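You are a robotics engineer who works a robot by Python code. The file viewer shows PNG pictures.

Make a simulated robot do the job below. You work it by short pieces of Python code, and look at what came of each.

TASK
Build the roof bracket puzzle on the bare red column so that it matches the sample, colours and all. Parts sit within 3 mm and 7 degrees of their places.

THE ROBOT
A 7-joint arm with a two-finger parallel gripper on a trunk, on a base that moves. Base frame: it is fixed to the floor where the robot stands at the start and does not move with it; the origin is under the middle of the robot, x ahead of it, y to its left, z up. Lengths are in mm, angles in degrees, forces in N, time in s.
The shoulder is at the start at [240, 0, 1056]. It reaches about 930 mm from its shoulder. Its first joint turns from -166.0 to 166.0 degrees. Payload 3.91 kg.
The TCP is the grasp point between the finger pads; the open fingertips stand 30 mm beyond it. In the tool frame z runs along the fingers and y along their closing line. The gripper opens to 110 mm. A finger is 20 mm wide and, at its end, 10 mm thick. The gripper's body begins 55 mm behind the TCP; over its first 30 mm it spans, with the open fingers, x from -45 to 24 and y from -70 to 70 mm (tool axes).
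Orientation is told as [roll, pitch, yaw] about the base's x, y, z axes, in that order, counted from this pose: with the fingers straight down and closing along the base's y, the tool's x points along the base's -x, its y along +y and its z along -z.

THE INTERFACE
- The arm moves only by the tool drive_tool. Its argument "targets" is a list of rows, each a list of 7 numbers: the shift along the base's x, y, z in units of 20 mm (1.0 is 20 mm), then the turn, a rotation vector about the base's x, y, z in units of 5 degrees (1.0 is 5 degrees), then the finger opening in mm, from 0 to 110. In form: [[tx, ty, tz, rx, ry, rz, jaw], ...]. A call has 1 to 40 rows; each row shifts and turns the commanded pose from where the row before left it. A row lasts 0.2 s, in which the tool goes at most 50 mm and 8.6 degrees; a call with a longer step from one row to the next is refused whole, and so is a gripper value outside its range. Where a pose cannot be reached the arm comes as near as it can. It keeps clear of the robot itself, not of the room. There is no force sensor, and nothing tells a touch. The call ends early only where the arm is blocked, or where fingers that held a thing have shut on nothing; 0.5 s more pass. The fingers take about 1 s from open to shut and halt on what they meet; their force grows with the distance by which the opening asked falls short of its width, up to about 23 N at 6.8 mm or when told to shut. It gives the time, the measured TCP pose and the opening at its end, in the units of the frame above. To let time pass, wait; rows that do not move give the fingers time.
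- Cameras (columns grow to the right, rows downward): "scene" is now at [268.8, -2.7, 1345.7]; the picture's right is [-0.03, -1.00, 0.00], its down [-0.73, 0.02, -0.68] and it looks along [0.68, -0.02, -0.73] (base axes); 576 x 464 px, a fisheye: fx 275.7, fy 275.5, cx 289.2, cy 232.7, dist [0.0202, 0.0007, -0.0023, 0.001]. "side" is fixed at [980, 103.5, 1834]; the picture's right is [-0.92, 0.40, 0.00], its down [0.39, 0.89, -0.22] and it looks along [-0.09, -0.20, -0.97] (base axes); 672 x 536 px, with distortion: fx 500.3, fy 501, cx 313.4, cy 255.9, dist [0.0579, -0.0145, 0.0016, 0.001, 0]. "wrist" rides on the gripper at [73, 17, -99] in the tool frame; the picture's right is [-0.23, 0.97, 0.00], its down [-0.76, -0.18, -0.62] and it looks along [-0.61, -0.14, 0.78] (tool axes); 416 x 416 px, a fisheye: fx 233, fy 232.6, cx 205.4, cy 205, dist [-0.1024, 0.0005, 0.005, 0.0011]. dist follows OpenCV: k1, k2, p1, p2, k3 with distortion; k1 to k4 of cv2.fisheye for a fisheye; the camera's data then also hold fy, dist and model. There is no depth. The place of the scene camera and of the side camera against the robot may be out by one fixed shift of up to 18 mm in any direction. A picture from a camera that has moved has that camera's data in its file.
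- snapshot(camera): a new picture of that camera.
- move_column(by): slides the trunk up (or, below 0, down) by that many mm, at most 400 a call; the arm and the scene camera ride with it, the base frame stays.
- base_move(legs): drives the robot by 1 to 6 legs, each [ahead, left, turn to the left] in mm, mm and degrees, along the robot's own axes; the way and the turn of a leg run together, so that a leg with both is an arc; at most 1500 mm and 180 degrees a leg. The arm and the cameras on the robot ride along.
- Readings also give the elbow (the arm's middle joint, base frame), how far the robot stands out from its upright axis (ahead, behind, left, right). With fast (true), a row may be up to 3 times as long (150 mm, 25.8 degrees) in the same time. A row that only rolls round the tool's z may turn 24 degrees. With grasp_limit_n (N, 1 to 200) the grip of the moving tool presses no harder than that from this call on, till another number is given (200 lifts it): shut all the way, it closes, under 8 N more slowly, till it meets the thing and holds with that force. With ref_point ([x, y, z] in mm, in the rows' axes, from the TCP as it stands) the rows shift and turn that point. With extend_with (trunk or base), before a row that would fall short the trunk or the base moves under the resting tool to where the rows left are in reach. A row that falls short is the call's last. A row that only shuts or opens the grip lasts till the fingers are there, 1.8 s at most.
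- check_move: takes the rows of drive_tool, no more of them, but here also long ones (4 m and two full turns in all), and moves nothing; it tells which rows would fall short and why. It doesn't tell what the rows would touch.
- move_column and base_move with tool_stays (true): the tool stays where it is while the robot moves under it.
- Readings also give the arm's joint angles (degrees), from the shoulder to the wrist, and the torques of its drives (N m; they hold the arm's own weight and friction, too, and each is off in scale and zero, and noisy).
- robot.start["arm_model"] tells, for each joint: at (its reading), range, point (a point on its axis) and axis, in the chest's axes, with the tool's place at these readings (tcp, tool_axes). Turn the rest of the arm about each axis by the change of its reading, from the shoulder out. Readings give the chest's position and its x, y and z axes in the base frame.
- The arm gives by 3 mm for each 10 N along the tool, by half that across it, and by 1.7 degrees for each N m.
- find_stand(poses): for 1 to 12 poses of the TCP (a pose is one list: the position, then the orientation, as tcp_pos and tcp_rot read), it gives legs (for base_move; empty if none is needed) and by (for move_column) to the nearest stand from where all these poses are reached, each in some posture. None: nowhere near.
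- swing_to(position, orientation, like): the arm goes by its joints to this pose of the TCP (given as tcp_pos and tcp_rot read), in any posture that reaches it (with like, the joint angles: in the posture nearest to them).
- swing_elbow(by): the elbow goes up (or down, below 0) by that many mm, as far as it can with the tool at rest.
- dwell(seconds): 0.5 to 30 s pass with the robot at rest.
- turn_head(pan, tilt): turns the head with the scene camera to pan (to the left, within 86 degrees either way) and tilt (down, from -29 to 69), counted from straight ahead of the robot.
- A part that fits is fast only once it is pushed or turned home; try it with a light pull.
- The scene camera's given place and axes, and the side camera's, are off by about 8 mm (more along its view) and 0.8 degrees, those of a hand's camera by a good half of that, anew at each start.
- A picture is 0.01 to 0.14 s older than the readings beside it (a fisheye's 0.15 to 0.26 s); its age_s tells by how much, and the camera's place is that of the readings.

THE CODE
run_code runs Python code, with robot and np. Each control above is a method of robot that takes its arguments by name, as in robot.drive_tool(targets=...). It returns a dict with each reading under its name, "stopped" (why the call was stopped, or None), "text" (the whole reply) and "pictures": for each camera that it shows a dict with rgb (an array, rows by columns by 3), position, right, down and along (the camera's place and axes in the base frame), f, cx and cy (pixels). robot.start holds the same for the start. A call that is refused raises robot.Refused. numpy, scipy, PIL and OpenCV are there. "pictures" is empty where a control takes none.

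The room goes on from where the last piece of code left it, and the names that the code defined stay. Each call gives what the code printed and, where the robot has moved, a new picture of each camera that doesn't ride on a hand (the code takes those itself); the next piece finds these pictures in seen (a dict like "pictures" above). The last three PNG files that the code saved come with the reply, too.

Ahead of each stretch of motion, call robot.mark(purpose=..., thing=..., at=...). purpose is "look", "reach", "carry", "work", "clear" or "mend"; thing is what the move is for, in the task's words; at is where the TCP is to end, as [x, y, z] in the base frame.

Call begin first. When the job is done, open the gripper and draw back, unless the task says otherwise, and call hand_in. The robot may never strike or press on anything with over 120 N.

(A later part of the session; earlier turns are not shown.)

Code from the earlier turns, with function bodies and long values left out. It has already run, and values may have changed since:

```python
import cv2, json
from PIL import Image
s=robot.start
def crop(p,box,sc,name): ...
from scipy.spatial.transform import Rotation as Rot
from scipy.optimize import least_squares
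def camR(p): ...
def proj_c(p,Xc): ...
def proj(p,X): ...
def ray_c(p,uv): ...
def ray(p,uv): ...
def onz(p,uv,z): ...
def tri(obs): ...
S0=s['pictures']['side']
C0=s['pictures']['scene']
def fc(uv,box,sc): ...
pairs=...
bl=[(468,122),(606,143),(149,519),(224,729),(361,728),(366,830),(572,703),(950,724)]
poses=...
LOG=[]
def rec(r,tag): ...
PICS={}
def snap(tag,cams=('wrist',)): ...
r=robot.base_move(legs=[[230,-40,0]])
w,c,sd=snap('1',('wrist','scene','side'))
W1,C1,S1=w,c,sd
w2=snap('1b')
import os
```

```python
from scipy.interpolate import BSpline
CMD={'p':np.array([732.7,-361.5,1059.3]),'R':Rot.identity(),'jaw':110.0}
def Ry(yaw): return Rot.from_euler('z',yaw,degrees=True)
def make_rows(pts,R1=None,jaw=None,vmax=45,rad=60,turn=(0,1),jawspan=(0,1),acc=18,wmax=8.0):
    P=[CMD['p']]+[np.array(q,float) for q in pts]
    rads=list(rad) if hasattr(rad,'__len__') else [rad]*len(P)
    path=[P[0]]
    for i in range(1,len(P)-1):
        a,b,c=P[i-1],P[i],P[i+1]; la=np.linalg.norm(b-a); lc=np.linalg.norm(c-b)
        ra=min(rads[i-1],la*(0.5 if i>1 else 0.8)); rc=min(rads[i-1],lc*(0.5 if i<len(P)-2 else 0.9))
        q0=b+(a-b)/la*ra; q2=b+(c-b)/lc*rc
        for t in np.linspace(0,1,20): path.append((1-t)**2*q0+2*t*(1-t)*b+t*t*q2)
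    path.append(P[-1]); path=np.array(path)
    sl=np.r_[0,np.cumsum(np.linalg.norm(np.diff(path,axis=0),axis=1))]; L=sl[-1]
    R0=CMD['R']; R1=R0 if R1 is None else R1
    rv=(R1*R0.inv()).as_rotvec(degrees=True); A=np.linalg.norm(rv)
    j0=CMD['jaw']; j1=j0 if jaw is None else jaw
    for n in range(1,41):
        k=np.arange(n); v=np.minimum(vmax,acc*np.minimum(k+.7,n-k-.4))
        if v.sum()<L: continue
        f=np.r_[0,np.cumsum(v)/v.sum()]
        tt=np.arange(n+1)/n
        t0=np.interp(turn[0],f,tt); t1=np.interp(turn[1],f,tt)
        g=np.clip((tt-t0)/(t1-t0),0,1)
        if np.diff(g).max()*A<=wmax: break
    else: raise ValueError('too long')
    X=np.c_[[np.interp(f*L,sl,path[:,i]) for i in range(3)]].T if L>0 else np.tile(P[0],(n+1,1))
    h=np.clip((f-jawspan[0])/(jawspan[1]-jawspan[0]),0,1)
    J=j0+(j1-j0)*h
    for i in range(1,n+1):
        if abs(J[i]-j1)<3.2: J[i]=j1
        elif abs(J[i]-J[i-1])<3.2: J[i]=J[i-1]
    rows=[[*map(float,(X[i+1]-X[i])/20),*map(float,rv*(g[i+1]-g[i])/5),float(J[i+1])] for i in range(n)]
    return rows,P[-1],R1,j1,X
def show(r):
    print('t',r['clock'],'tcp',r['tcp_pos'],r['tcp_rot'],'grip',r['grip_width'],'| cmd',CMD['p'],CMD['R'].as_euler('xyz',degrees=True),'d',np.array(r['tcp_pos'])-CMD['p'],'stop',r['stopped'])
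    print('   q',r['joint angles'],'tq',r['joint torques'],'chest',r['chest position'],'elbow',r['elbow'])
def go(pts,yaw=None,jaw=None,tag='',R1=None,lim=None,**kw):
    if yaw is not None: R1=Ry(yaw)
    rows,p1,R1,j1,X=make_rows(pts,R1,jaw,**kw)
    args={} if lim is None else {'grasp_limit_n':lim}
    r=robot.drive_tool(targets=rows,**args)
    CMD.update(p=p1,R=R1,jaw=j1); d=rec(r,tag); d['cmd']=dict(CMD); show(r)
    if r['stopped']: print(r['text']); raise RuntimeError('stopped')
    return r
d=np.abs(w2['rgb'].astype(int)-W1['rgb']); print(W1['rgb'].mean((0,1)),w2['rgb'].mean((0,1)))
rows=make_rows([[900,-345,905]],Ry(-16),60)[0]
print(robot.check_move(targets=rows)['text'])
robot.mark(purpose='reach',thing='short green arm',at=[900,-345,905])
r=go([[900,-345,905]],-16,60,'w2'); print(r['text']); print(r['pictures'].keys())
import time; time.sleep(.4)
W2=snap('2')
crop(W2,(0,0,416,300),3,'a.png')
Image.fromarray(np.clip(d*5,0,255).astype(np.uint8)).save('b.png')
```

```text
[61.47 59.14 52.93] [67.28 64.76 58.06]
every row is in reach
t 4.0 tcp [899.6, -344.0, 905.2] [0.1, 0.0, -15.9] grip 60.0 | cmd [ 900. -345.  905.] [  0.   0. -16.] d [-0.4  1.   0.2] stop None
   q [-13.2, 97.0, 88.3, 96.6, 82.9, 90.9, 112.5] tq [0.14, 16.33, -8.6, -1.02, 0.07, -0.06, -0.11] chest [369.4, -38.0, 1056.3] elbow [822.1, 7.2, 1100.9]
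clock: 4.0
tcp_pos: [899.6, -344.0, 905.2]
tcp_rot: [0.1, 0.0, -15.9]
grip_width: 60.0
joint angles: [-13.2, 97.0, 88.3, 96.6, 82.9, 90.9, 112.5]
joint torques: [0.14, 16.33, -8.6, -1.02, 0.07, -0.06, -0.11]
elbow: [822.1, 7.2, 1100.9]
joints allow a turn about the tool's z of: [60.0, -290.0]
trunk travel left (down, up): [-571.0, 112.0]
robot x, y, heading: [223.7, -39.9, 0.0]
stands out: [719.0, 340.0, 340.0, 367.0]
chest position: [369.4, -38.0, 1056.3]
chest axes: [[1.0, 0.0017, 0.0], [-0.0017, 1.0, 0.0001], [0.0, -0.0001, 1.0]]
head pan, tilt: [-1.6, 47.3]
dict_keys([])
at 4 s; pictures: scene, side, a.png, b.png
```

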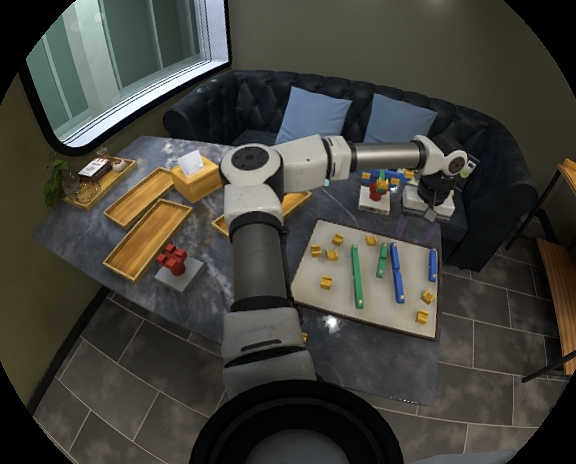

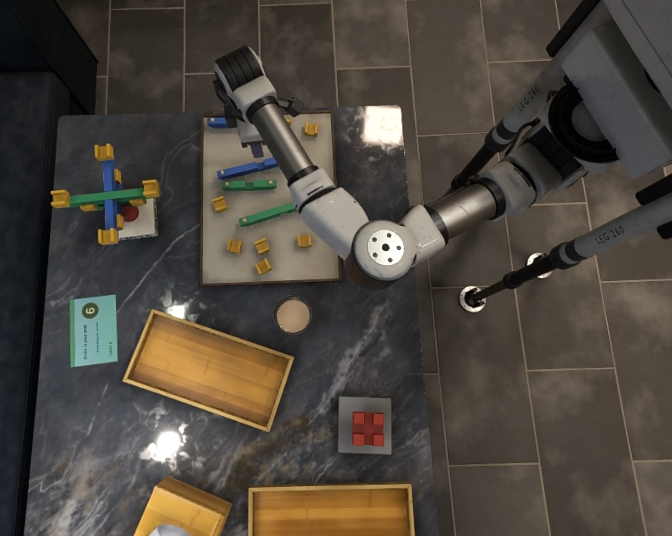

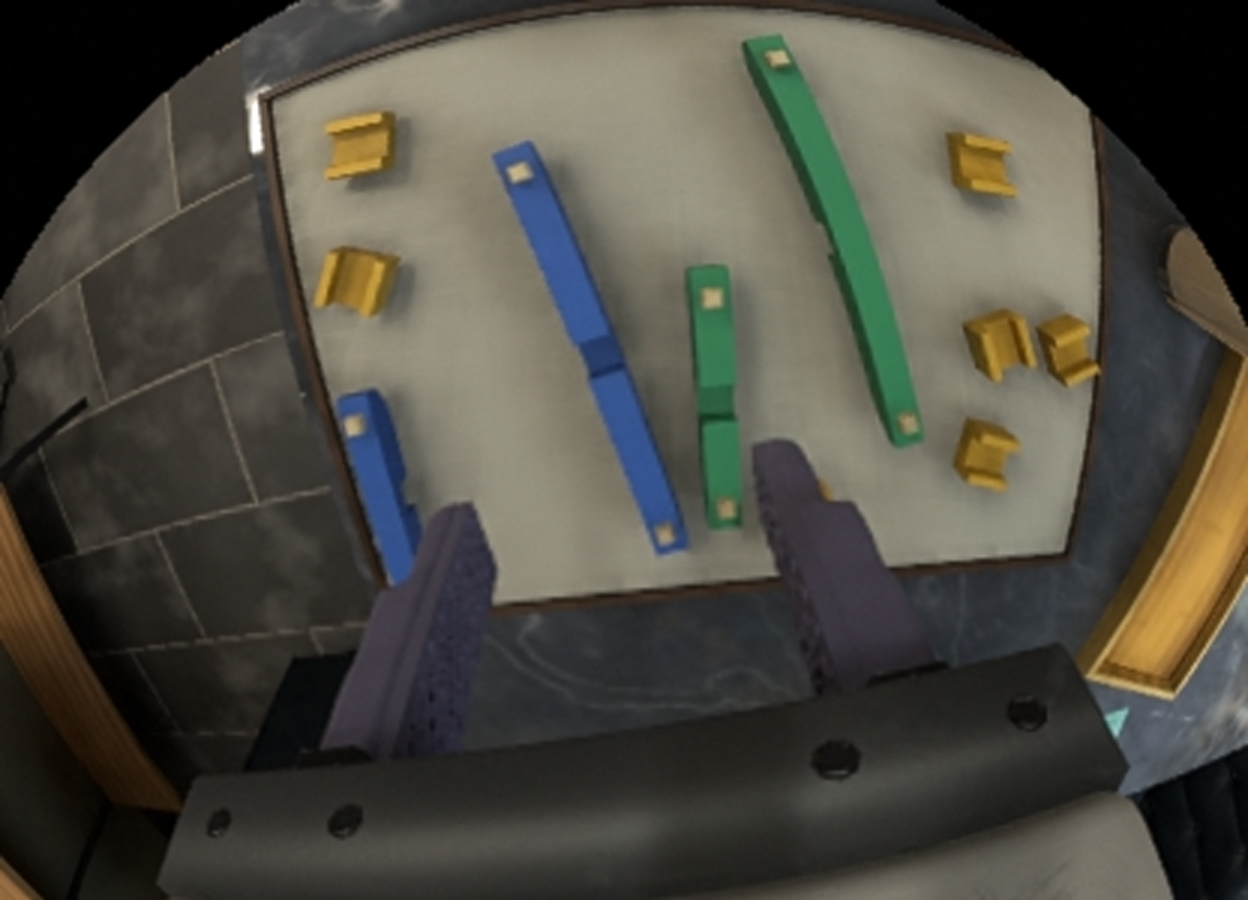

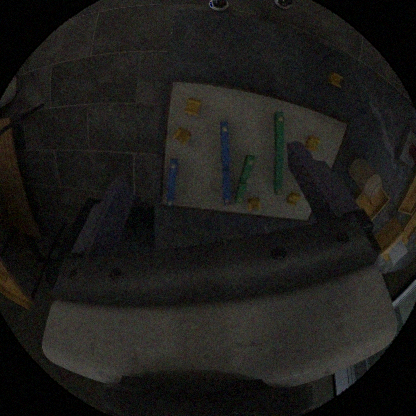

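```python
def snapavg(tag,cam='wrist',n=4):
    ims=[]
    for i in range(n):
        p=snap(tag,(cam,)); ims.append(p['rgb'].astype(np.float32))
    p['rgbf']=np.mean(ims,0); p['rgb']=np.clip(p['rgbf']+.5,0,255).astype(np.uint8); p['cmd']=dict(CMD); return p
W2=snapavg('2'); C2=snapavg('2','scene'); S2=snapavg('2','side')
print(W2['position'])
crop(W2,(95,25,185,115),11,'a.png')
crop(W2,(290,90,375,175),11,'b.png')
crop(W2,(100,80,260,200),7,'c.png')
```

```text
[ 834.1 -307.9 1003.6]
at 4 s; pictures: a.png, b.png, c.png
```

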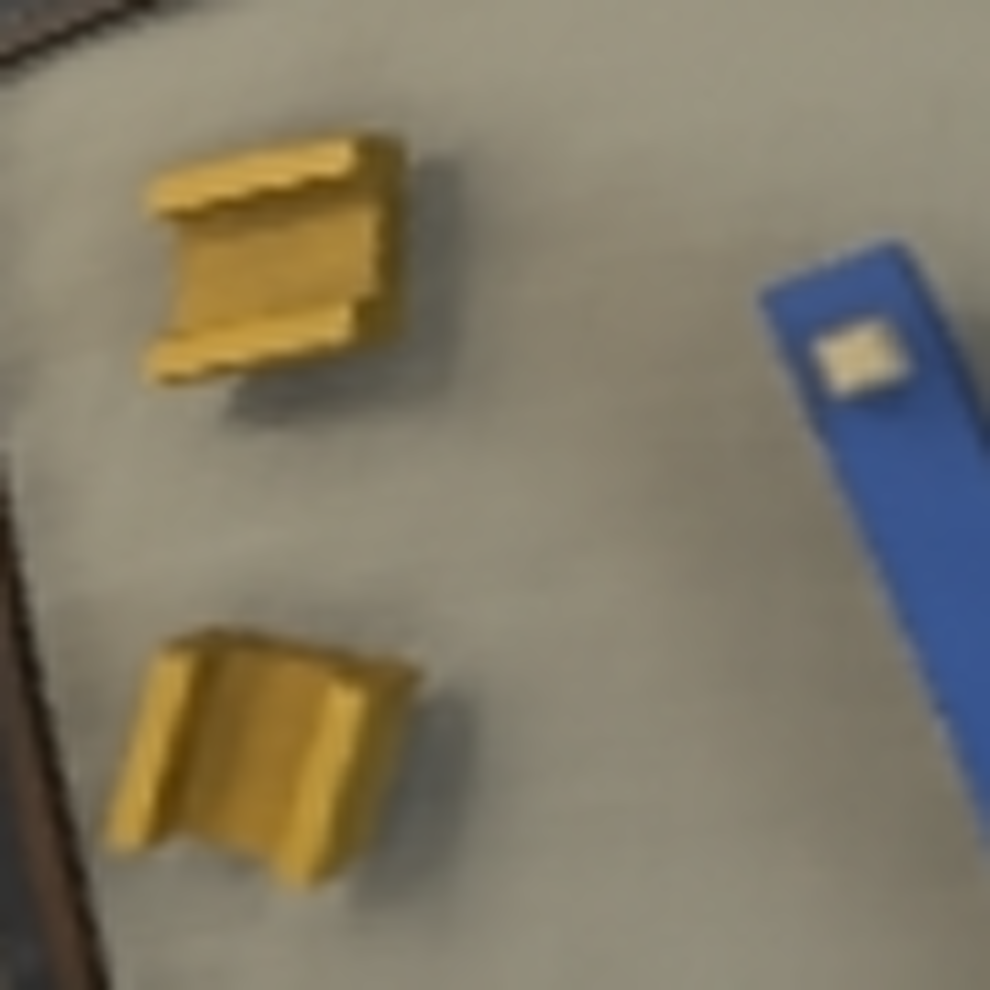

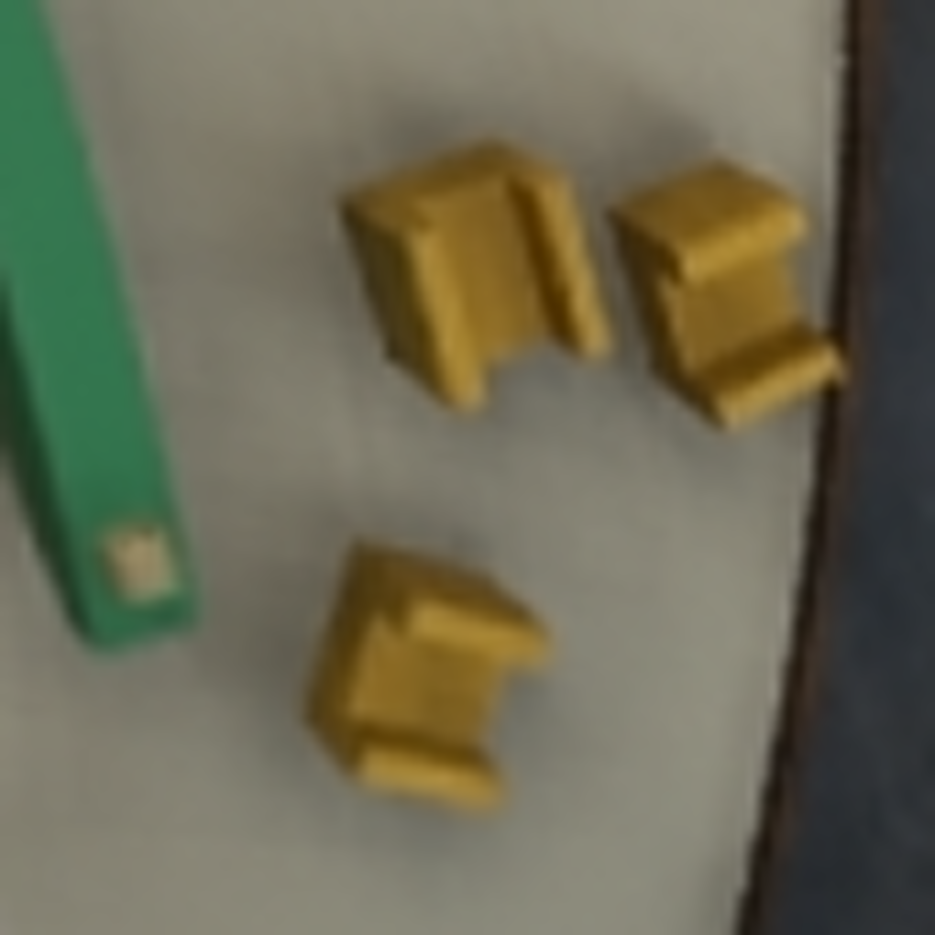

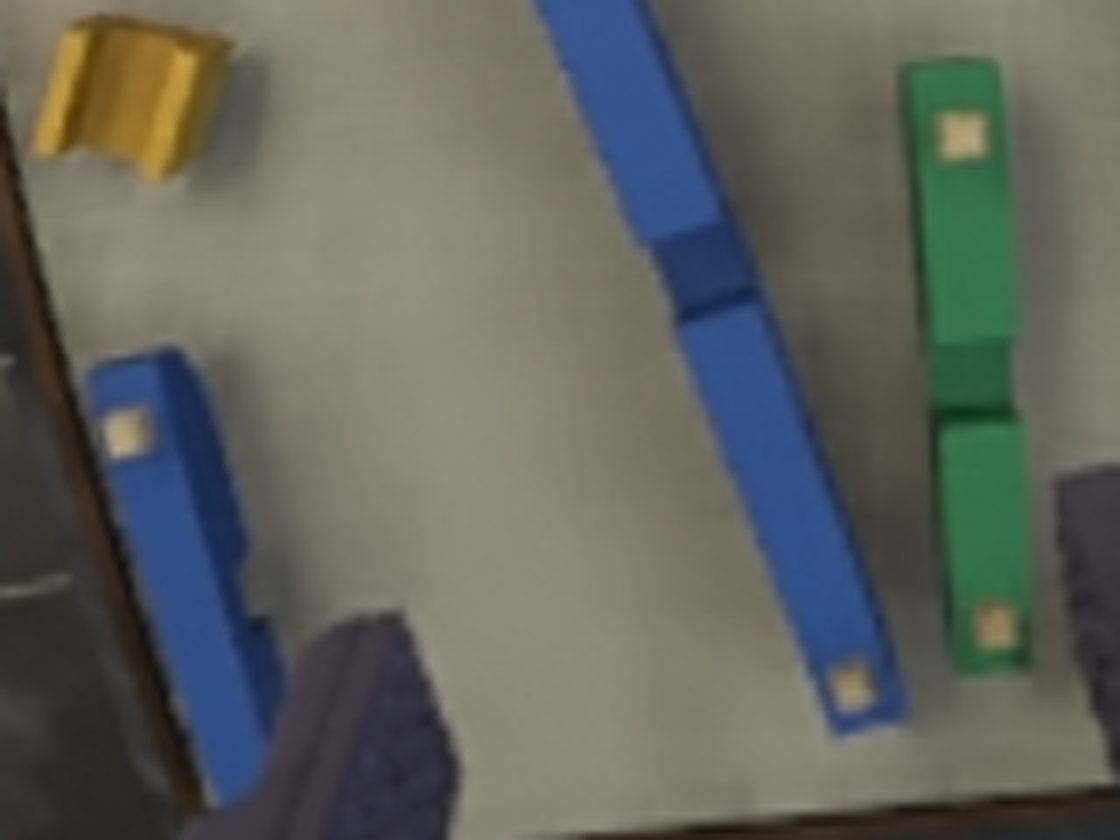

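```python
src=r'''
from scipy.ndimage import map_coordinates, gaussian_filter1d
from scipy.spatial import ConvexHull, cKDTree
from functools import lru_cache
TOOL0=np.diag([-1.,1,-1])
def rv2m(v): return cv2.Rodrigues(np.radians(np.array(v,float)))[0]
def rz(a):
    a=np.radians(a);c,s_=np.cos(a),np.sin(a);return np.array([[c,-s_,0],[s_,c,0],[0,0,1]])
def box(x0,x1,y0,y1,z0,z1): return np.array([[x,y,z] for x in(x0,x1) for y in(y0,y1) for z in(z0,z1)],float)
def boxedges(V,skip_bottom=False):
    E=[]
    for i in range(8):
        for b in(1,2,4):
            if not i&b:
                if skip_bottom and b!=1 and not i&1: continue
                E.append((V[i],V[i|b]))
    return E
def prism(prof,h,axis,skip=()):
    f=(lambda a,z,t:(a,t,z)) if axis=='y' else (lambda a,z,t:(t,a,z))
    E=[];n=len(prof)
    for i in range(n):
        a,b=prof[i],prof[(i+1)%n]
        for t in(-h,h): E.append((f(*a,t),f(*b,t)))
        if i not in skip: E.append((f(*a,-h),f(*a,h)))
    return E
def pverts(prof,h,axis):
    f=(lambda a,z,t:(a,t,z)) if axis=='y' else (lambda a,z,t:(t,a,z))
    return np.array([f(*a,t) for a in prof for t in(-h,h)],float)
DIMS={'arm':['Ls','Ll','aw','ah','nw','ps','pl','pw','ph','cx','cz'],'blk':['bl','bw','bh','bf','bg','bc','bcz'],'col':['cw','cg','ce','ch','plw','plz','plh'],'tray':['tl','tw']}
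KIND={}
def geom(name,P):
    k=KIND[name]
    if k=='arm':
        n=name.lstrip('S')
        L=P['Ls' if n[1]=='s' else 'Ll']/2; pp=P['ps' if n[1]=='s' else 'pl']; h=P['ah']; nw=P['nw']/2; w=P['aw']/2
        cx,cz=P['cx'],P['cz']; up=n[:2] in('gs','bl')
        if up: prof=[(-L,h),(-nw,h),(-nw,h/2),(nw,h/2),(nw,h),(L,h),(L,cz),(L-cx,0),(-L+cx,0),(-L,cz)]
        else: prof=[(-L,h),(L,h),(L,cz),(L-cx,0),(nw,0),(nw,h/2),(-nw,h/2),(-nw,0),(-L+cx,0),(-L,cz)]
        E=prism(prof,w,'y'); C=[box(-nw,nw,-w,w,*((0,h/2) if up else (h/2,h)))]
        for sg in(-1,1):
            C.append(pverts([(sg*nw,0),(sg*nw,h),(sg*L,h),(sg*L,cz),(sg*(L-cx),0)],w,'y'))
            q=P['pw']/2; V=box(sg*pp-q,sg*pp+q,-q,q,h,h+P['ph']); C.append(V); E+=boxedges(V)
    elif k=='blk':
        l,w,h,f,g,c,cz=P['bl']/2,P['bw']/2,P['bh'],P['bf'],P['bg']/2,P['bc'],P['bcz']
        prof=[(-w,0),(-w,h),(-g-c,h),(-g,h-cz),(-g,f),(g,f),(g,h-cz),(g+c,h),(w,h),(w,0)]
        E=prism(prof,l,'x',skip=(2,7)); C=[box(-l,l,-w,w,0,f)]
        for sg in(-1,1): C.append(pverts([(sg*w,f),(sg*w,h),(sg*(g+c),h),(sg*g,h-cz),(sg*g,f)],l,'x'))
    elif k=='col':
        w,g,e,h=P['cw']/2,P['cg']/2,P['ce'],P['ch']; E=[];C=[box(-w,w,-w,w,-h,0),box(-17,17,-17,17,-P['plz'],-h)]
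        E1=[((g,g,e),(w,g,e)),((w,g,e),(w,w,e)),((w,w,e),(g,w,e)),((g,w,e),(g,g,e)),((g,g,0),(g,g,e)),((w,g,0),(w,g,e)),((g,w,0),(g,w,e)),((w,w,-h),(w,w,e)),((g,g,0),(w,g,0)),((g,g,0),(g,w,0)),((w,-g,0),(w,g,0)),((w,-w,-h),(w,w,-h))]
        for a in range(4):
            R=rz(90*a); E+=list(np.array(E1)@R.T); C.append(box(g,w,g,w,0,e)@R.T)
        q=P['plw']/2; V=box(-q,q,-q,q,-P['plz']-P['plh'],-P['plz']); C.append(V); E+=boxedges(V)
    elif k=='tray':
        l,w=P['tl']/2,P['tw']/2; V=[(-l,-w,0),(l,-w,0),(l,w,0),(-l,w,0)]; E=[(V[i],V[(i+1)%4]) for i in range(4)];C=[]
    return np.array(E,float),C
def v6(P,n): return np.array([P.get(n+'.'+str(i),0.) for i in range(6)])
def k6(n,idx=range(6)): return [n+'.'+str(i) for i in idx]
def set6(n,v):
    for i,x in enumerate(v): P[n+'.'+str(i)]=float(x)
PARENT={}
def toolpose(key,P):
    p=PICS[key]; d=v6(P,key); return rv2m(d[3:])@p['Rt'],p['pt']+d[:3]
def campose(key,P):
    p=PICS[key]
    if p['cam']=='wrist':
        Rt,pt=toolpose(key,P); h=v6(P,'he'); return (Rt@rv2m(h[3:])@HE_R.T).T, pt+Rt@(HE_p+h[:3])
    d=v6(P,key)+v6(P,p['cam']); return (rv2m(d[3:])@p['R0'].T).T,p['position']+d[:3]
def objpose(name,P,key=None):
    v=v6(P,name); R=rz(v[5])@rv2m([v[3],v[4],0]); t=v[:3]; par=PARENT.get(name)
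    if par is None: return R,t
    if par=='tool':
        Rp,tp=toolpose(key,P); Rp=Rp@TOOL0
    else: Rp,tp=objpose(par,P,key)
    return Rp@R,tp+Rp@t
def deps(name):
    out=k6(name); par=PARENT.get(name)
    return out+(deps(par) if par and par!='tool' else [])
def cam(key):
    R,t=campose(key,P); q=dict(PICS[key]); q.update(position=t,right=R[0],down=R[1],along=R[2]); return q
def fingers(key,m=1.5):
    p=PICS[key]
    if p['cam']!='wrist': return []
    Rt,pt=toolpose(key,P); g=p['grip']/2; C=[box(-47,26,-73,73,-90,-52)]
    for sg in(-1,1):
        C.append(box(-10-m,10+m,sg*(g-m),sg*(g+10+m),-60,30+m)); C.append(box(-11-m,11+m,sg*(g-m),sg*(g+17+m),-60,6+m))
    return [c@Rt.T+pt for c in C]
def occluded(o,X,Cs,eps=0.25):
    D=X-o; L=np.linalg.norm(D,axis=1); D=D/L[:,None]; occ=np.zeros(len(X),bool)
    for V in Cs:
        eq=ConvexHull(V).equations; n=eq[:,:3]; num=-(n@o+eq[:,3]+0.02); den=D@n.T
        den=np.where(np.abs(den)<1e-9,1e-9,den); t=num/den
        t0=np.where(den<0,t,0).max(1); t1=np.minimum(np.where(den>0,t,1e9).min(1),L)
        occ|=(t1-t0>eps*0.2)
    return occ
VIEW={}
def samples(key,step=2.0):
    p=PICS[key]; Rc,tc=campose(key,P); G={}; Cs=fingers(key)
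    for n in VIEW[key]:
        E,C=geom(n,P); R,t=objpose(n,P,key); G[n]=E@R.T+t; Cs+=[c@R.T+t for c in C]
    out={}; H,Wd=p['rgb'].shape[:2]
    for n,E in G.items():
        a=proj_c(p,(E[:,0]-tc)@Rc.T); b=proj_c(p,(E[:,1]-tc)@Rc.T); ei=[];ts=[];mg=[]
        for i in range(len(E)):
            L=np.linalg.norm(a[i]-b[i]); m=int(np.clip(L/step,1,60 if step>1 else 400)); t=(np.arange(m)+.5)/m
            ei+=[i]*m; ts+=list(t); mg+=list(np.minimum(t,1-t)*L)
        ei=np.array(ei);ts=np.array(ts); d=E[ei,1]-E[ei,0]; X=E[ei,0]+d*ts[:,None]; Xc=(X-tc)@Rc.T
        uv=proj_c(p,Xc); tg=proj_c(p,(X+d*1e-3-tc)@Rc.T)-uv; tg/=np.linalg.norm(tg,axis=1)[:,None]+1e-15
        ok=(uv[:,0]>4)&(uv[:,0]<Wd-5)&(uv[:,1]>4)&(uv[:,1]<H-5)&(Xc[:,2]>0.3*np.linalg.norm(Xc,axis=1))
        if p['cam']=='wrist': ok&=np.hypot(uv[:,0]-205.4,uv[:,1]-205)<224
        if ok.any(): ok[ok]=~occluded(tc,X[ok],Cs)
        out[n]=dict(ei=ei[ok],t=ts[ok],uv=uv[ok],n=np.c_[-tg[ok,1],tg[ok,0]],mg=np.array(mg)[ok])
    return out
MEAS={}
def measure(key,rng=2.5,sep=2.5,thr=5):
    p=PICS[key]; im=p.get('rgbf',p['rgb']).astype(np.float32)
    if 'ycc' not in p:
        from scipy.ndimage import spline_filter
        Y=im@np.array([.299,.587,.114],np.float32); p['ycc']=[spline_filter(a) for a in (Y,(im[...,0]-Y)*.713,(im[...,2]-Y)*.564)]
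    S=samples(key); D=samples(key,0.7)
    duv=np.vstack([d['uv'] for d in D.values()]); did=np.concatenate([d['ei']+1000*i for i,d in enumerate(D.values())]); dn=np.vstack([d['n'] for d in D.values()]); T=cKDTree(duv)
    MEAS[key]={}; off=np.arange(-rng-.5,rng+.51,.125)
    for i,(n,s_) in enumerate(S.items()):
        if len(s_['t'])==0 or n in p.get('skip',()): continue
        Q=s_['uv'][:,None]+s_['n'][:,None]*off[None,:,None]; tg=np.c_[s_['n'][:,1],-s_['n'][:,0]]
        g=0
        for ch in p['ycc']:
            pr=sum(map_coordinates(ch,[Q[...,1]+k*tg[:,1:2],Q[...,0]+k*tg[:,0:1]],order=3,prefilter=False,mode='nearest') for k in(-.7,0,.7))/3
            g=g+(gaussian_filter1d(pr,2,axis=1,order=1)*8)**2
        g=np.sqrt(g); pk=(g[:,1:-1]>=g[:,:-2])&(g[:,1:-1]>g[:,2:])&(np.abs(off[1:-1])<rng-.1)
        sc=g[:,1:-1]*pk*np.exp(-.5*(off[1:-1]/rng)**2); j=sc.argmax(1)+1; ar=np.arange(len(j)); st=g[ar,j]*(sc.max(1)>0)
        o=off[j]+.125*np.clip(.5*(g[ar,j-1]-g[ar,j+1])/(g[ar,j-1]-2*g[ar,j]+g[ar,j+1]-1e-9),-.5,.5)
        w=np.clip(st/14,0,1)*(st>thr)*(s_['mg']>1.4)
        for a,nb in enumerate(T.query_ball_point(s_['uv'],sep)):
            nb=[b for b in nb if did[b]!=s_['ei'][a]+1000*i and abs(dn[b]@s_['n'][a])>.6]
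            if nb:
                dd=np.abs((duv[nb]-s_['uv'][a])@s_['n'][a]).max()
                if dd>.4: w[a]*=.25
        ok=w>0
        if ok.any(): MEAS[key][n]=dict(ei=s_['ei'][ok],t=s_['t'][ok],n=s_['n'][ok],m=(s_['uv']+s_['n']*o[:,None])[ok],w=w[ok])
def resid(key,n,P):
    m=MEAS[key][n]; E,_=geom(n,P); R,t=objpose(n,P,key); Rc,tc=campose(key,P)
    X=E[m['ei'],0]+(E[m['ei'],1]-E[m['ei'],0])*m['t'][:,None]
    return ((proj_c(PICS[key],(X@R.T+t-tc)@Rc.T)-m['m'])*m['n']).sum(1)
PRIOR={}; EXTRA=[]
def solve(keys,free,it=3,sig=0.6,c=0.5,extra=True):
    free=list(dict.fromkeys(free)); ix={k:i for i,k in enumerate(free)}
    for k in free: P.setdefault(k,0.)
    P0=dict(P)
    for _ in range(it):
        A=np.zeros((len(free),)*2); b=np.zeros(len(free)); rs=[]
        def add(fn,dp,w):
            dp=[k for k in dict.fromkeys(dp) if k in ix]
            r=fn(P)
            if not dp: return r
            J=np.zeros((len(r),len(dp)))
            for j,k in enumerate(dp):
                P[k]+=1e-3; J[:,j]=(fn(P)-r)/1e-3; P[k]-=1e-3
            ww=w(r); I=[ix[k] for k in dp]; A[np.ix_(I,I)]+=J.T@(J*ww[:,None]); b[I]-=J.T@(r*ww); return r
        for key in keys:
            cm=PICS[key]['cam']
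            for n,m in MEAS[key].items():
                r=add(lambda P:resid(key,n,P),k6(key)+k6('he' if cm=='wrist' else cm)+deps(n)+DIMS[KIND[n]],lambda r:m['w']**2/(1+(r/c)**2)/sig**2*PICS[key].get('wt',1))
                rs+=list(r[m['w']>.5])
        if extra:
            for fn,dp in EXTRA: add(fn,dp,lambda r:np.ones(len(r)))
        for k in free:
            mu,sg=PRIOR.get(k,(P0[k],10.)); A[ix[k],ix[k]]+=1/sg**2; b[ix[k]]+=(mu-P[k])/sg**2
        dx=np.linalg.solve(A,b)
        for k in free: P[k]+=dx[ix[k]]
    sd=np.sqrt(np.diag(np.linalg.inv(A))); SD.update({k:sd[ix[k]] for k in free})
    return round(float(np.median(np.abs(rs))),3),len(rs)
SD={}
def fit(keys,free,rngs=(4,3,2,1.5,1.5),**kw):
    for g in rngs:
        for k in keys: measure(k,g)
        r=solve(keys,free,it=2,c=max(.4,g/3.5),**kw)
    return r
def overlay(key,box_,sc,name=None,pts=False,gain=1.0):
    p=PICS[key]; x0,y0,x1,y1=box_
    o=cv2.resize(np.clip(p['rgb'][y0:y1,x0:x1]*gain,0,255).astype(np.uint8),None,fx=sc,fy=sc,interpolation=cv2.INTER_CUBIC)
    for n,s_ in samples(key,0.7).items():
        for u in s_['uv']: cv2.circle(o,tuple(int(v) for v in np.round(((u-[x0,y0]+.5)*sc-.5)*8)),7,(255,255,255),-1,cv2.LINE_AA,3)
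    if pts:
        for n,m in MEAS[key].items():
            for u,w in zip(m['m'],m['w']):
                if w>.3: cv2.circle(o,tuple(int(v) for v in np.round(((u-[x0,y0]+.5)*sc-.5)*8)),12,(255,0,255),-1,cv2.LINE_AA,3)
    if name: Image.fromarray(o).save(name)
    return o
def reg(key,view,sp=0.5,sr=0.08):
    p=PICS[key]; p['R0']=camR(p); VIEW[key]=list(view)
    if p['cam']=='wrist':
        L=p['last']; R1=Rot.from_euler('xyz',L['tcp_rot'],degrees=True); R2=Rot.from_matrix(p['R0'].T@HE_R@TOOL0)
        p['Rt']=Rot.concatenate([R1,R2]).mean().as_matrix()@TOOL0
        p['pt']=(np.array(L['tcp_pos'])+p['position']-p['Rt']@HE_p)/2; p['grip']=L['grip_width']
    for i in range(6): PRIOR[key+'.%d'%i]=(0,sp if i<3 else sr); P[key+'.%d'%i]=0.
def pr(*names):
    for n in names:
        if n+'.0' in P or n+'.2' in P: print(n,v6(P,n),'sd',np.array([SD.get(k,0) for k in k6(n)]))
        else: print({k:(round(float(P[k]),2),round(float(SD.get(k,0)),2)) for k in DIMS[n]})
'''
open('lib.py','w').write(src); exec(src)
for k in('0_wrist','1b_wrist','2_wrist'):
    p=PICS[k]; Rt=Rot.from_euler('xyz',p['last']['tcp_rot'],degrees=True).as_matrix()@TOOL0
    print(k,Rt.T@(p['position']-p['last']['tcp_pos']),np.round(camR(p)@Rt,4).tolist())
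HE_R=Rot.from_matrix([camR(PICS[k])@Rot.from_euler('xyz',PICS[k]['last']['tcp_rot'],degrees=True).as_matrix()@TOOL0 for k in('0_wrist','1b_wrist','2_wrist')]).mean().as_matrix()
HE_p=np.array([73.4,17,-98.7])
# point bundle on pegs
pegs={'gl0':((651,481),(842,356),(778,58),(719,608)),'gl1':((273,599),(837,574),(908,423),(709,492)),'bl0':((541,266),(674,387),(519,172),(802,597)),'bl1':((162,360),(681,604),(665,533),(785,488)),'bs0':((325,93),(520,498),(354,425),(866,552)),'bs1':((113,97),(510,609),None,(867,499)),'gs0':((403,411),(752,487),(712,297),(760,545)),'gs1':((186,418),(719,598),(726,508),None)}
for k,v in pegs.items():
    o=[(W1,fc(v[1],(0,0),3))]+([(W2,fc(v[2],(0,0),3))] if v[2] else [(S0,fc(v[0],(190,100),5))])
    print(k,*tri(o))
```

```text
0_wrist [ 73.93  16.87 -98.1 ] [[-0.2264, 0.974, -0.0006], [-0.7612, -0.1773, -0.6239], [-0.6078, -0.1408, 0.7815]]
1b_wrist [ 75.4  17.1 -98.8] [[-0.225, 0.9744, 0.0001], [-0.7624, -0.176, -0.6227], [-0.6068, -0.1402, 0.7824]]
2_wrist [ 72.88  16.95 -98.37] [[-0.2272, 0.9739, 0.0011], [-0.7621, -0.1771, -0.6228], [-0.6064, -0.1423, 0.7824]]
gl0 [ 811.95 -223.94  722.53] [array([0.8, 0. ]), array([-1.3,  0.3])]
gl1 [1000.15 -240.7   713.33] [array([ 0.2, -0. ]), array([-0.2,  0.1])]
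bl0 [ 815.6  -342.31  722.66] [array([ 0.4, -0.2]), array([-0.5,  0.5])]
bl1 [ 997.11 -371.88  720.64] [array([-0.2,  0.3]), array([ 0.2, -0.6])]
bs0 [ 872.4  -465.09  726.65] [array([ 0., -0.]), array([-0.,  0.])]
bs1 [ 963.48 -511.86  742.14] [array([-4.7,  3.9]), array([3.8, 5.1])]
gs0 [ 903.69 -302.01  719.65] [array([ 0.2, -0.1]), array([-0.3,  0.2])]
gs1 [1001.98 -341.06  714.96] [array([-0.1,  0.2]), array([ 0.2, -0.3])]
at 4 s; pictures: none, as the robot has not moved
```

```python
P=dict(Ls=128,Ll=208,aw=16,ah=24,nw=18,ps=51,pl=92,pw=7,ph=5,cx=14,cz=12,bl=27,bw=28,bh=22,bf=14,bg=18,bc=2,bcz=2,cw=64,cg=19,ce=10,ch=14,plw=120,plz=60,plh=20,tl=315,tw=410)
keys0=['0_wrist','1b_wrist','2_wrist','0_scene','1_scene','0_side']
for k in keys0: reg(k,[],sp=0.7 if 'wrist' in k else (1 if 'scene' in k else .01),sr=.08 if 'side' not in k else .001)
for i in range(6):
    PRIOR['he.%d'%i]=(0,3 if i<3 else .35); PRIOR['scene.%d'%i]=(0,10 if i<3 else .6); PRIOR['side.%d'%i]=(0,10 if i<3 else .6)
PT={}
for k,v in pegs.items():
    PT[k]={'0_side':fc(v[0],(190,100),5),'1b_wrist':fc(v[1],(0,0),3)}
    if v[2]: PT[k]['2_wrist']=fc(v[2],(0,0),3)
    if v[3] and k[2]=='0': PT[k]['1_scene']=fc(v[3],(0,0),2)
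for k,kk in dict(gl0='gl_near',gl1='gl_far',bl0='bl_near',bs0='bs_near',bs1='bs_far',gs0='gs_near').items(): PT[k]['0_scene']=fc(pairs[kk][1],(290,120),6)
for k,u in dict(gl0=(651,501),bl0=(543,524),bs0=(443,581)).items(): PT[k]['0_wrist']=fc(u,(0,0),2.4)
for k,a,b in [('p1',(155,128),(727,438)),('p2',(728,146),(498,708)),('p3',(730,765),(172,588)),('e1',(373,366),(503,268)),('e2',(590,375),(398,370)),('e3',(590,608),(281,326)),('e4',(373,600),(377,230))]:
    PT[k]={'0_side':fc(a,(325,385),11),'0_scene':fc(b,(170,175),13)}
PT['t1']={'0_side':fc((716,52),(190,100),5),'1b_wrist':fc((511,236),(0,0),3),'2_wrist':fc((260,94),(0,0),3),'1_scene':fc((872,679),(0,0),2)}
PT['t2']={'0_side':fc((757,902),(190,100),5),'1b_wrist':fc((1049,372),(0,0),3)}
PT['t3']={'0_side':fc((50,932),(190,100),5),'1b_wrist':fc((924,667),(0,0),3),'2_wrist':fc((1074,562),(0,0),3),'1_scene':fc((635,437),(0,0),2)}
PT['f1']={'0_side':(489,202),'0_wrist':fc((525,10),(0,0),2.4)}
del PT['f1']
fr=k6('he')+k6('scene')+k6('side')+sum([k6(k) for k in keys0],[])
X0=np.array([tri([(PICS[c],u) for c,u in o.items()])[0] for o in PT.values()])
def f(x):
    Q=dict(P);Q.update(zip(fr,x)); X=x[len(fr):].reshape(-1,3); r=[(x[i]-PRIOR[k][0])/PRIOR[k][1] for i,k in enumerate(fr)]
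    cp={k:campose(k,Q) for k in keys0}
    for Xi,(n,o) in zip(X,PT.items()):
        for c,u in o.items(): r+=list((proj_c(PICS[c],(Xi-cp[c][1])@cp[c][0].T)[0]-u)/(.35 if n[0]!='t' else .7))
    r+=list((X[:8,2]-X[:8,2].mean())/.4)
    return np.array(r)
o=least_squares(f,np.r_[np.zeros(len(fr)),X0.ravel()],loss='soft_l1')
P.update(zip(fr,o.x)); X=o.x[len(fr):].reshape(-1,3); sdv=np.sqrt(np.diag(np.linalg.inv(o.jac.T@o.jac)))
PX=dict(zip(PT,X))
for (n,x),sg in zip(PX.items(),sdv[len(fr):].reshape(-1,3)): print(n,x,sg)
pr('he','scene','side',*keys0); print(o.cost,len(o.fun))
```

```text
gl0 [ 811.54 -226.27  730.66] [3.01 3.59 3.73]
gl1 [ 990.57 -243.57  730.72] [3.18 3.58 3.76]
bl0 [ 816.06 -342.3   730.65] [2.87 3.38 3.74]
bl1 [ 993.54 -370.1   730.65] [3.09 3.35 3.76]
bs0 [ 874.21 -463.8   730.76] [2.87 3.33 3.75]
bs1 [ 966.81 -501.11  730.74] [3.1  3.36 3.76]
gs0 [ 901.39 -302.6   730.73] [2.95 3.42 3.76]
gs1 [ 994.28 -339.54  730.68] [3.1  3.38 3.76]
p1 [953.23 192.5  719.05] [4.18 5.17 5.28]
p2 [854.73 238.44 723.29] [4.18 5.39 5.26]
p3 [902.36 336.99 721.51] [4.55 6.   5.74]
e1 [936.57 238.4  793.83] [4.23 5.27 5.16]
e2 [901.83 255.8  792.51] [4.23 5.37 5.18]
e3 [918.62 290.03 794.03] [4.36 5.55 5.32]
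e4 [952.94 273.34 794.81] [4.36 5.45 5.31]
t1 [ 692.09 -419.83  708.95] [3.12 3.78 5.45]
t2 [844.67 -32.6  707.28] [3.61 4.4  4.99]
t3 [1139.17 -147.78  709.97] [4.09 4.09 4.69]
he [-0.46 -2.13 -0.93 -0.21 -0.11 -0.41] sd [0 0 0 0 0 0]
scene [ 1.88  0.83 -1.46  0.19  0.54 -0.32] sd [0 0 0 0 0 0]
side [  0.    10.56 -15.85   0.53  -0.08  -0.17] sd [0 0 0 0 0 0]
0_wrist [ 0.1   0.01 -0.09  0.02  0.   -0.  ] sd [0 0 0 0 0 0]
1b_wrist [ 0.11  0.05  0.32  0.02 -0.03 -0.08] sd [0 0 0 0 0 0]
2_wrist [-0.23 -0.1  -0.15 -0.02  0.03  0.18] sd [0 0 0 0 0 0]
0_scene [-0.47  0.26 -0.78  0.03  0.12  0.02] sd [0 0 0 0 0 0]
1_scene [ 0.49 -0.25  0.75 -0.02 -0.09 -0.03] sd [0 0 0 0 0 0]
0_side [ 0.  0. -0.  0. -0. -0.] sd [0 0 0 0 0 0]
28.417008799942444 182
at 4 s; pictures: none, as the robot has not moved
```

```python
ARMS=['gs','bs','bl_','gl']; 
for n in ARMS:
    KIND[n]='arm'; a,b=PX[n[:2]+'0'],PX[n[:2]+'1']; m=(a+b)/2
    set6(n,[m[0],m[1],730.7-29,0,0,np.degrees(np.arctan2(*(b-a)[1::-1]))])
P.update(ps=50,pl=90,Ls=124,Ll=204)
BL=['B%d'%i for i in range(8)]
for n,b,y in zip(BL,bl,[-51,59,-8,55,-3,94,71,69]):
    KIND[n]='blk'; x=onz(cam('0_side'),fc(b,(190,100),5),718); set6(n,[x[0],x[1],701.7,0,0,y])
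KIND['COL']='col'; e=np.mean([PX['e%d'%i] for i in(1,2,3,4)],0); set6('COL',[e[0],e[1],e[2]-10,0,0,-26]); P.update(cw=59,cg=18,plw=110,plz=62)
for k in keys0: VIEW[k]=ARMS+BL+['COL']
PICS['1_scene']['skip']=['B7']; PICS['0_wrist']['skip']=['COL']
for k in ['0_scene','1_scene','0_wrist']: PICS[k]['wt']=.4
for d in DIMS.values():
    for k in d: PRIOR[k]=(P[k],3)
ONTRAY=ARMS+BL[:7]
P['ztray']=701.7
EXTRA[:]=[(lambda P:np.array([(P[n+'.2']-P['ztray'])/.05 for n in ONTRAY]),[n+'.2' for n in ONTRAY]+['ztray'])]
objf=sum([k6(n,(0,1,2,5)) for n in ARMS+BL+['COL']],[])+['ztray']
print(fit(keys0,objf,rngs=(3,2)))
print(fit(keys0,objf+fr+DIMS['arm']+DIMS['blk']+DIMS['col'],rngs=(2.5,2,2,1.5,1.5)))
pr('he','scene','side',*keys0,*ARMS,*BL,'COL','arm','blk','col')
overlay('2_wrist',(95,25,260,200),7,'a.png');overlay('2_wrist',(235,5,385,175),7,'b.png')
a=crop(W2,(120,135,310,260),6,'c.png');b=crop(PICS['1b_wrist'],(85,165,150,230),9,'c.png');c=crop(PICS['1b_wrist'],(280,132,345,197),9,'c.png')
Image.fromarray(np.clip(np.vstack([a,np.hstack([b,c])[:,:1140]])*1.6,0,255).astype(np.uint8)).save('c.png')
```

```text
(0.192, 1497)
(0.104, 1501)
he [-1.4  -2.27 -1.26 -0.15 -0.09 -0.38] sd [1.93 1.95 2.03 0.14 0.15 0.16]
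scene [-1.63  4.52 -3.21 -0.08  0.39 -0.29] sd [4.   3.9  3.52 0.2  0.28 0.21]
side [  0.89  10.77 -10.36   0.55  -0.13  -0.3 ] sd [4.61 4.42 4.18 0.21 0.2  0.18]
0_wrist [ 0.16  0.04  0.1   0.   -0.02  0.01] sd [0.66 0.65 0.67 0.08 0.07 0.08]
1b_wrist [ 0.08  0.15  0.18  0.01 -0.   -0.13] sd [0.59 0.57 0.62 0.07 0.07 0.07]
2_wrist [-0.24 -0.26 -0.21  0.    0.02  0.14] sd [0.63 0.62 0.6  0.07 0.08 0.07]
0_scene [-0.16  0.03 -0.16  0.    0.02 -0.01] sd [0.92 0.92 0.92 0.07 0.07 0.07]
1_scene [ 0.14  0.01  0.12 -0.   -0.02  0.01] sd [0.91 0.91 0.91 0.07 0.07 0.07]
0_side [ 0.  0. -0.  0. -0. -0.] sd [0.01 0.01 0.01 0.   0.   0.  ]
gs [ 948.7  -322.03  703.39    0.      0.    -21.88] sd [1.9  1.87 2.06 0.   0.   0.25]
bs [ 921.33 -484.11  703.39    0.      0.    -21.68] sd [1.99 1.89 2.06 0.   0.   0.34]
bl_ [ 905.87 -357.18  703.38    0.      0.     -8.95] sd [1.87 1.84 2.06 0.   0.   0.19]
gl [ 902.28 -235.91  703.39    0.      0.     -5.62] sd [1.95 1.9  2.06 0.   0.   0.18]
B0 [ 817.73 -430.74  703.39    0.      0.    -50.36] sd [1.87 1.89 2.06 0.   0.   1.86]
B1 [ 760.23 -393.88  703.39    0.      0.     59.68] sd [1.88 1.88 2.06 0.   0.   1.58]
B2 [1030.03 -306.22  703.39    0.      0.     -0.96] sd [2.02 2.06 2.06 0.   0.   3.56]
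B3 [1035.47 -201.29  703.39    0.      0.     55.18] sd [2.08 2.05 2.06 0.   0.   2.55]
B4 [ 978.73 -176.33  703.39    0.      0.      0.51] sd [2.04 2.03 2.06 0.   0.   2.39]
B5 [ 994.43 -131.26  703.39    0.      0.     93.43] sd [2.11 2.13 2.06 0.   0.   2.16]
B6 [ 886.18 -148.81  703.39    0.      0.     70.44] sd [2.01 2.04 2.06 0.   0.   1.52]
B7 [731.05 -70.86 695.35   0.     0.    65.48] sd [2.36 2.25 2.46 0.   0.   6.68]
COL [929.6  266.45 780.26   0.     0.   -25.62] sd [2.74 2.88 2.82 0.   0.   0.33]
{'Ls': (126.93, 0.95), 'Ll': (205.88, 0.83), 'aw': (15.98, 0.12), 'ah': (23.12, 0.36), 'nw': (17.27, 0.4), 'ps': (49.71, 0.52), 'pl': (90.08, 0.45), 'pw': (6.91, 0.56), 'ph': (6.06, 1.52), 'cx': (14.12, 2.19), 'cz': (12.84, 1.79)}
{'bl': (26.09, 0.33), 'bw': (28.42, 0.28), 'bh': (21.48, 0.7), 'bf': (11.36, 0.49), 'bg': (18.59, 0.31), 'bc': (2.0, 3.0), 'bcz': (-0.25, 0.68)}
{'cw': (59.88, 0.67), 'cg': (19.01, 0.77), 'ce': (11.55, 1.65), 'ch': (14.55, 1.9), 'plw': (109.63, 0.68), 'plz': (60.76, 1.52), 'plh': (21.55, 1.28)}
at 4 s; pictures: a.png, b.png, c.png
```

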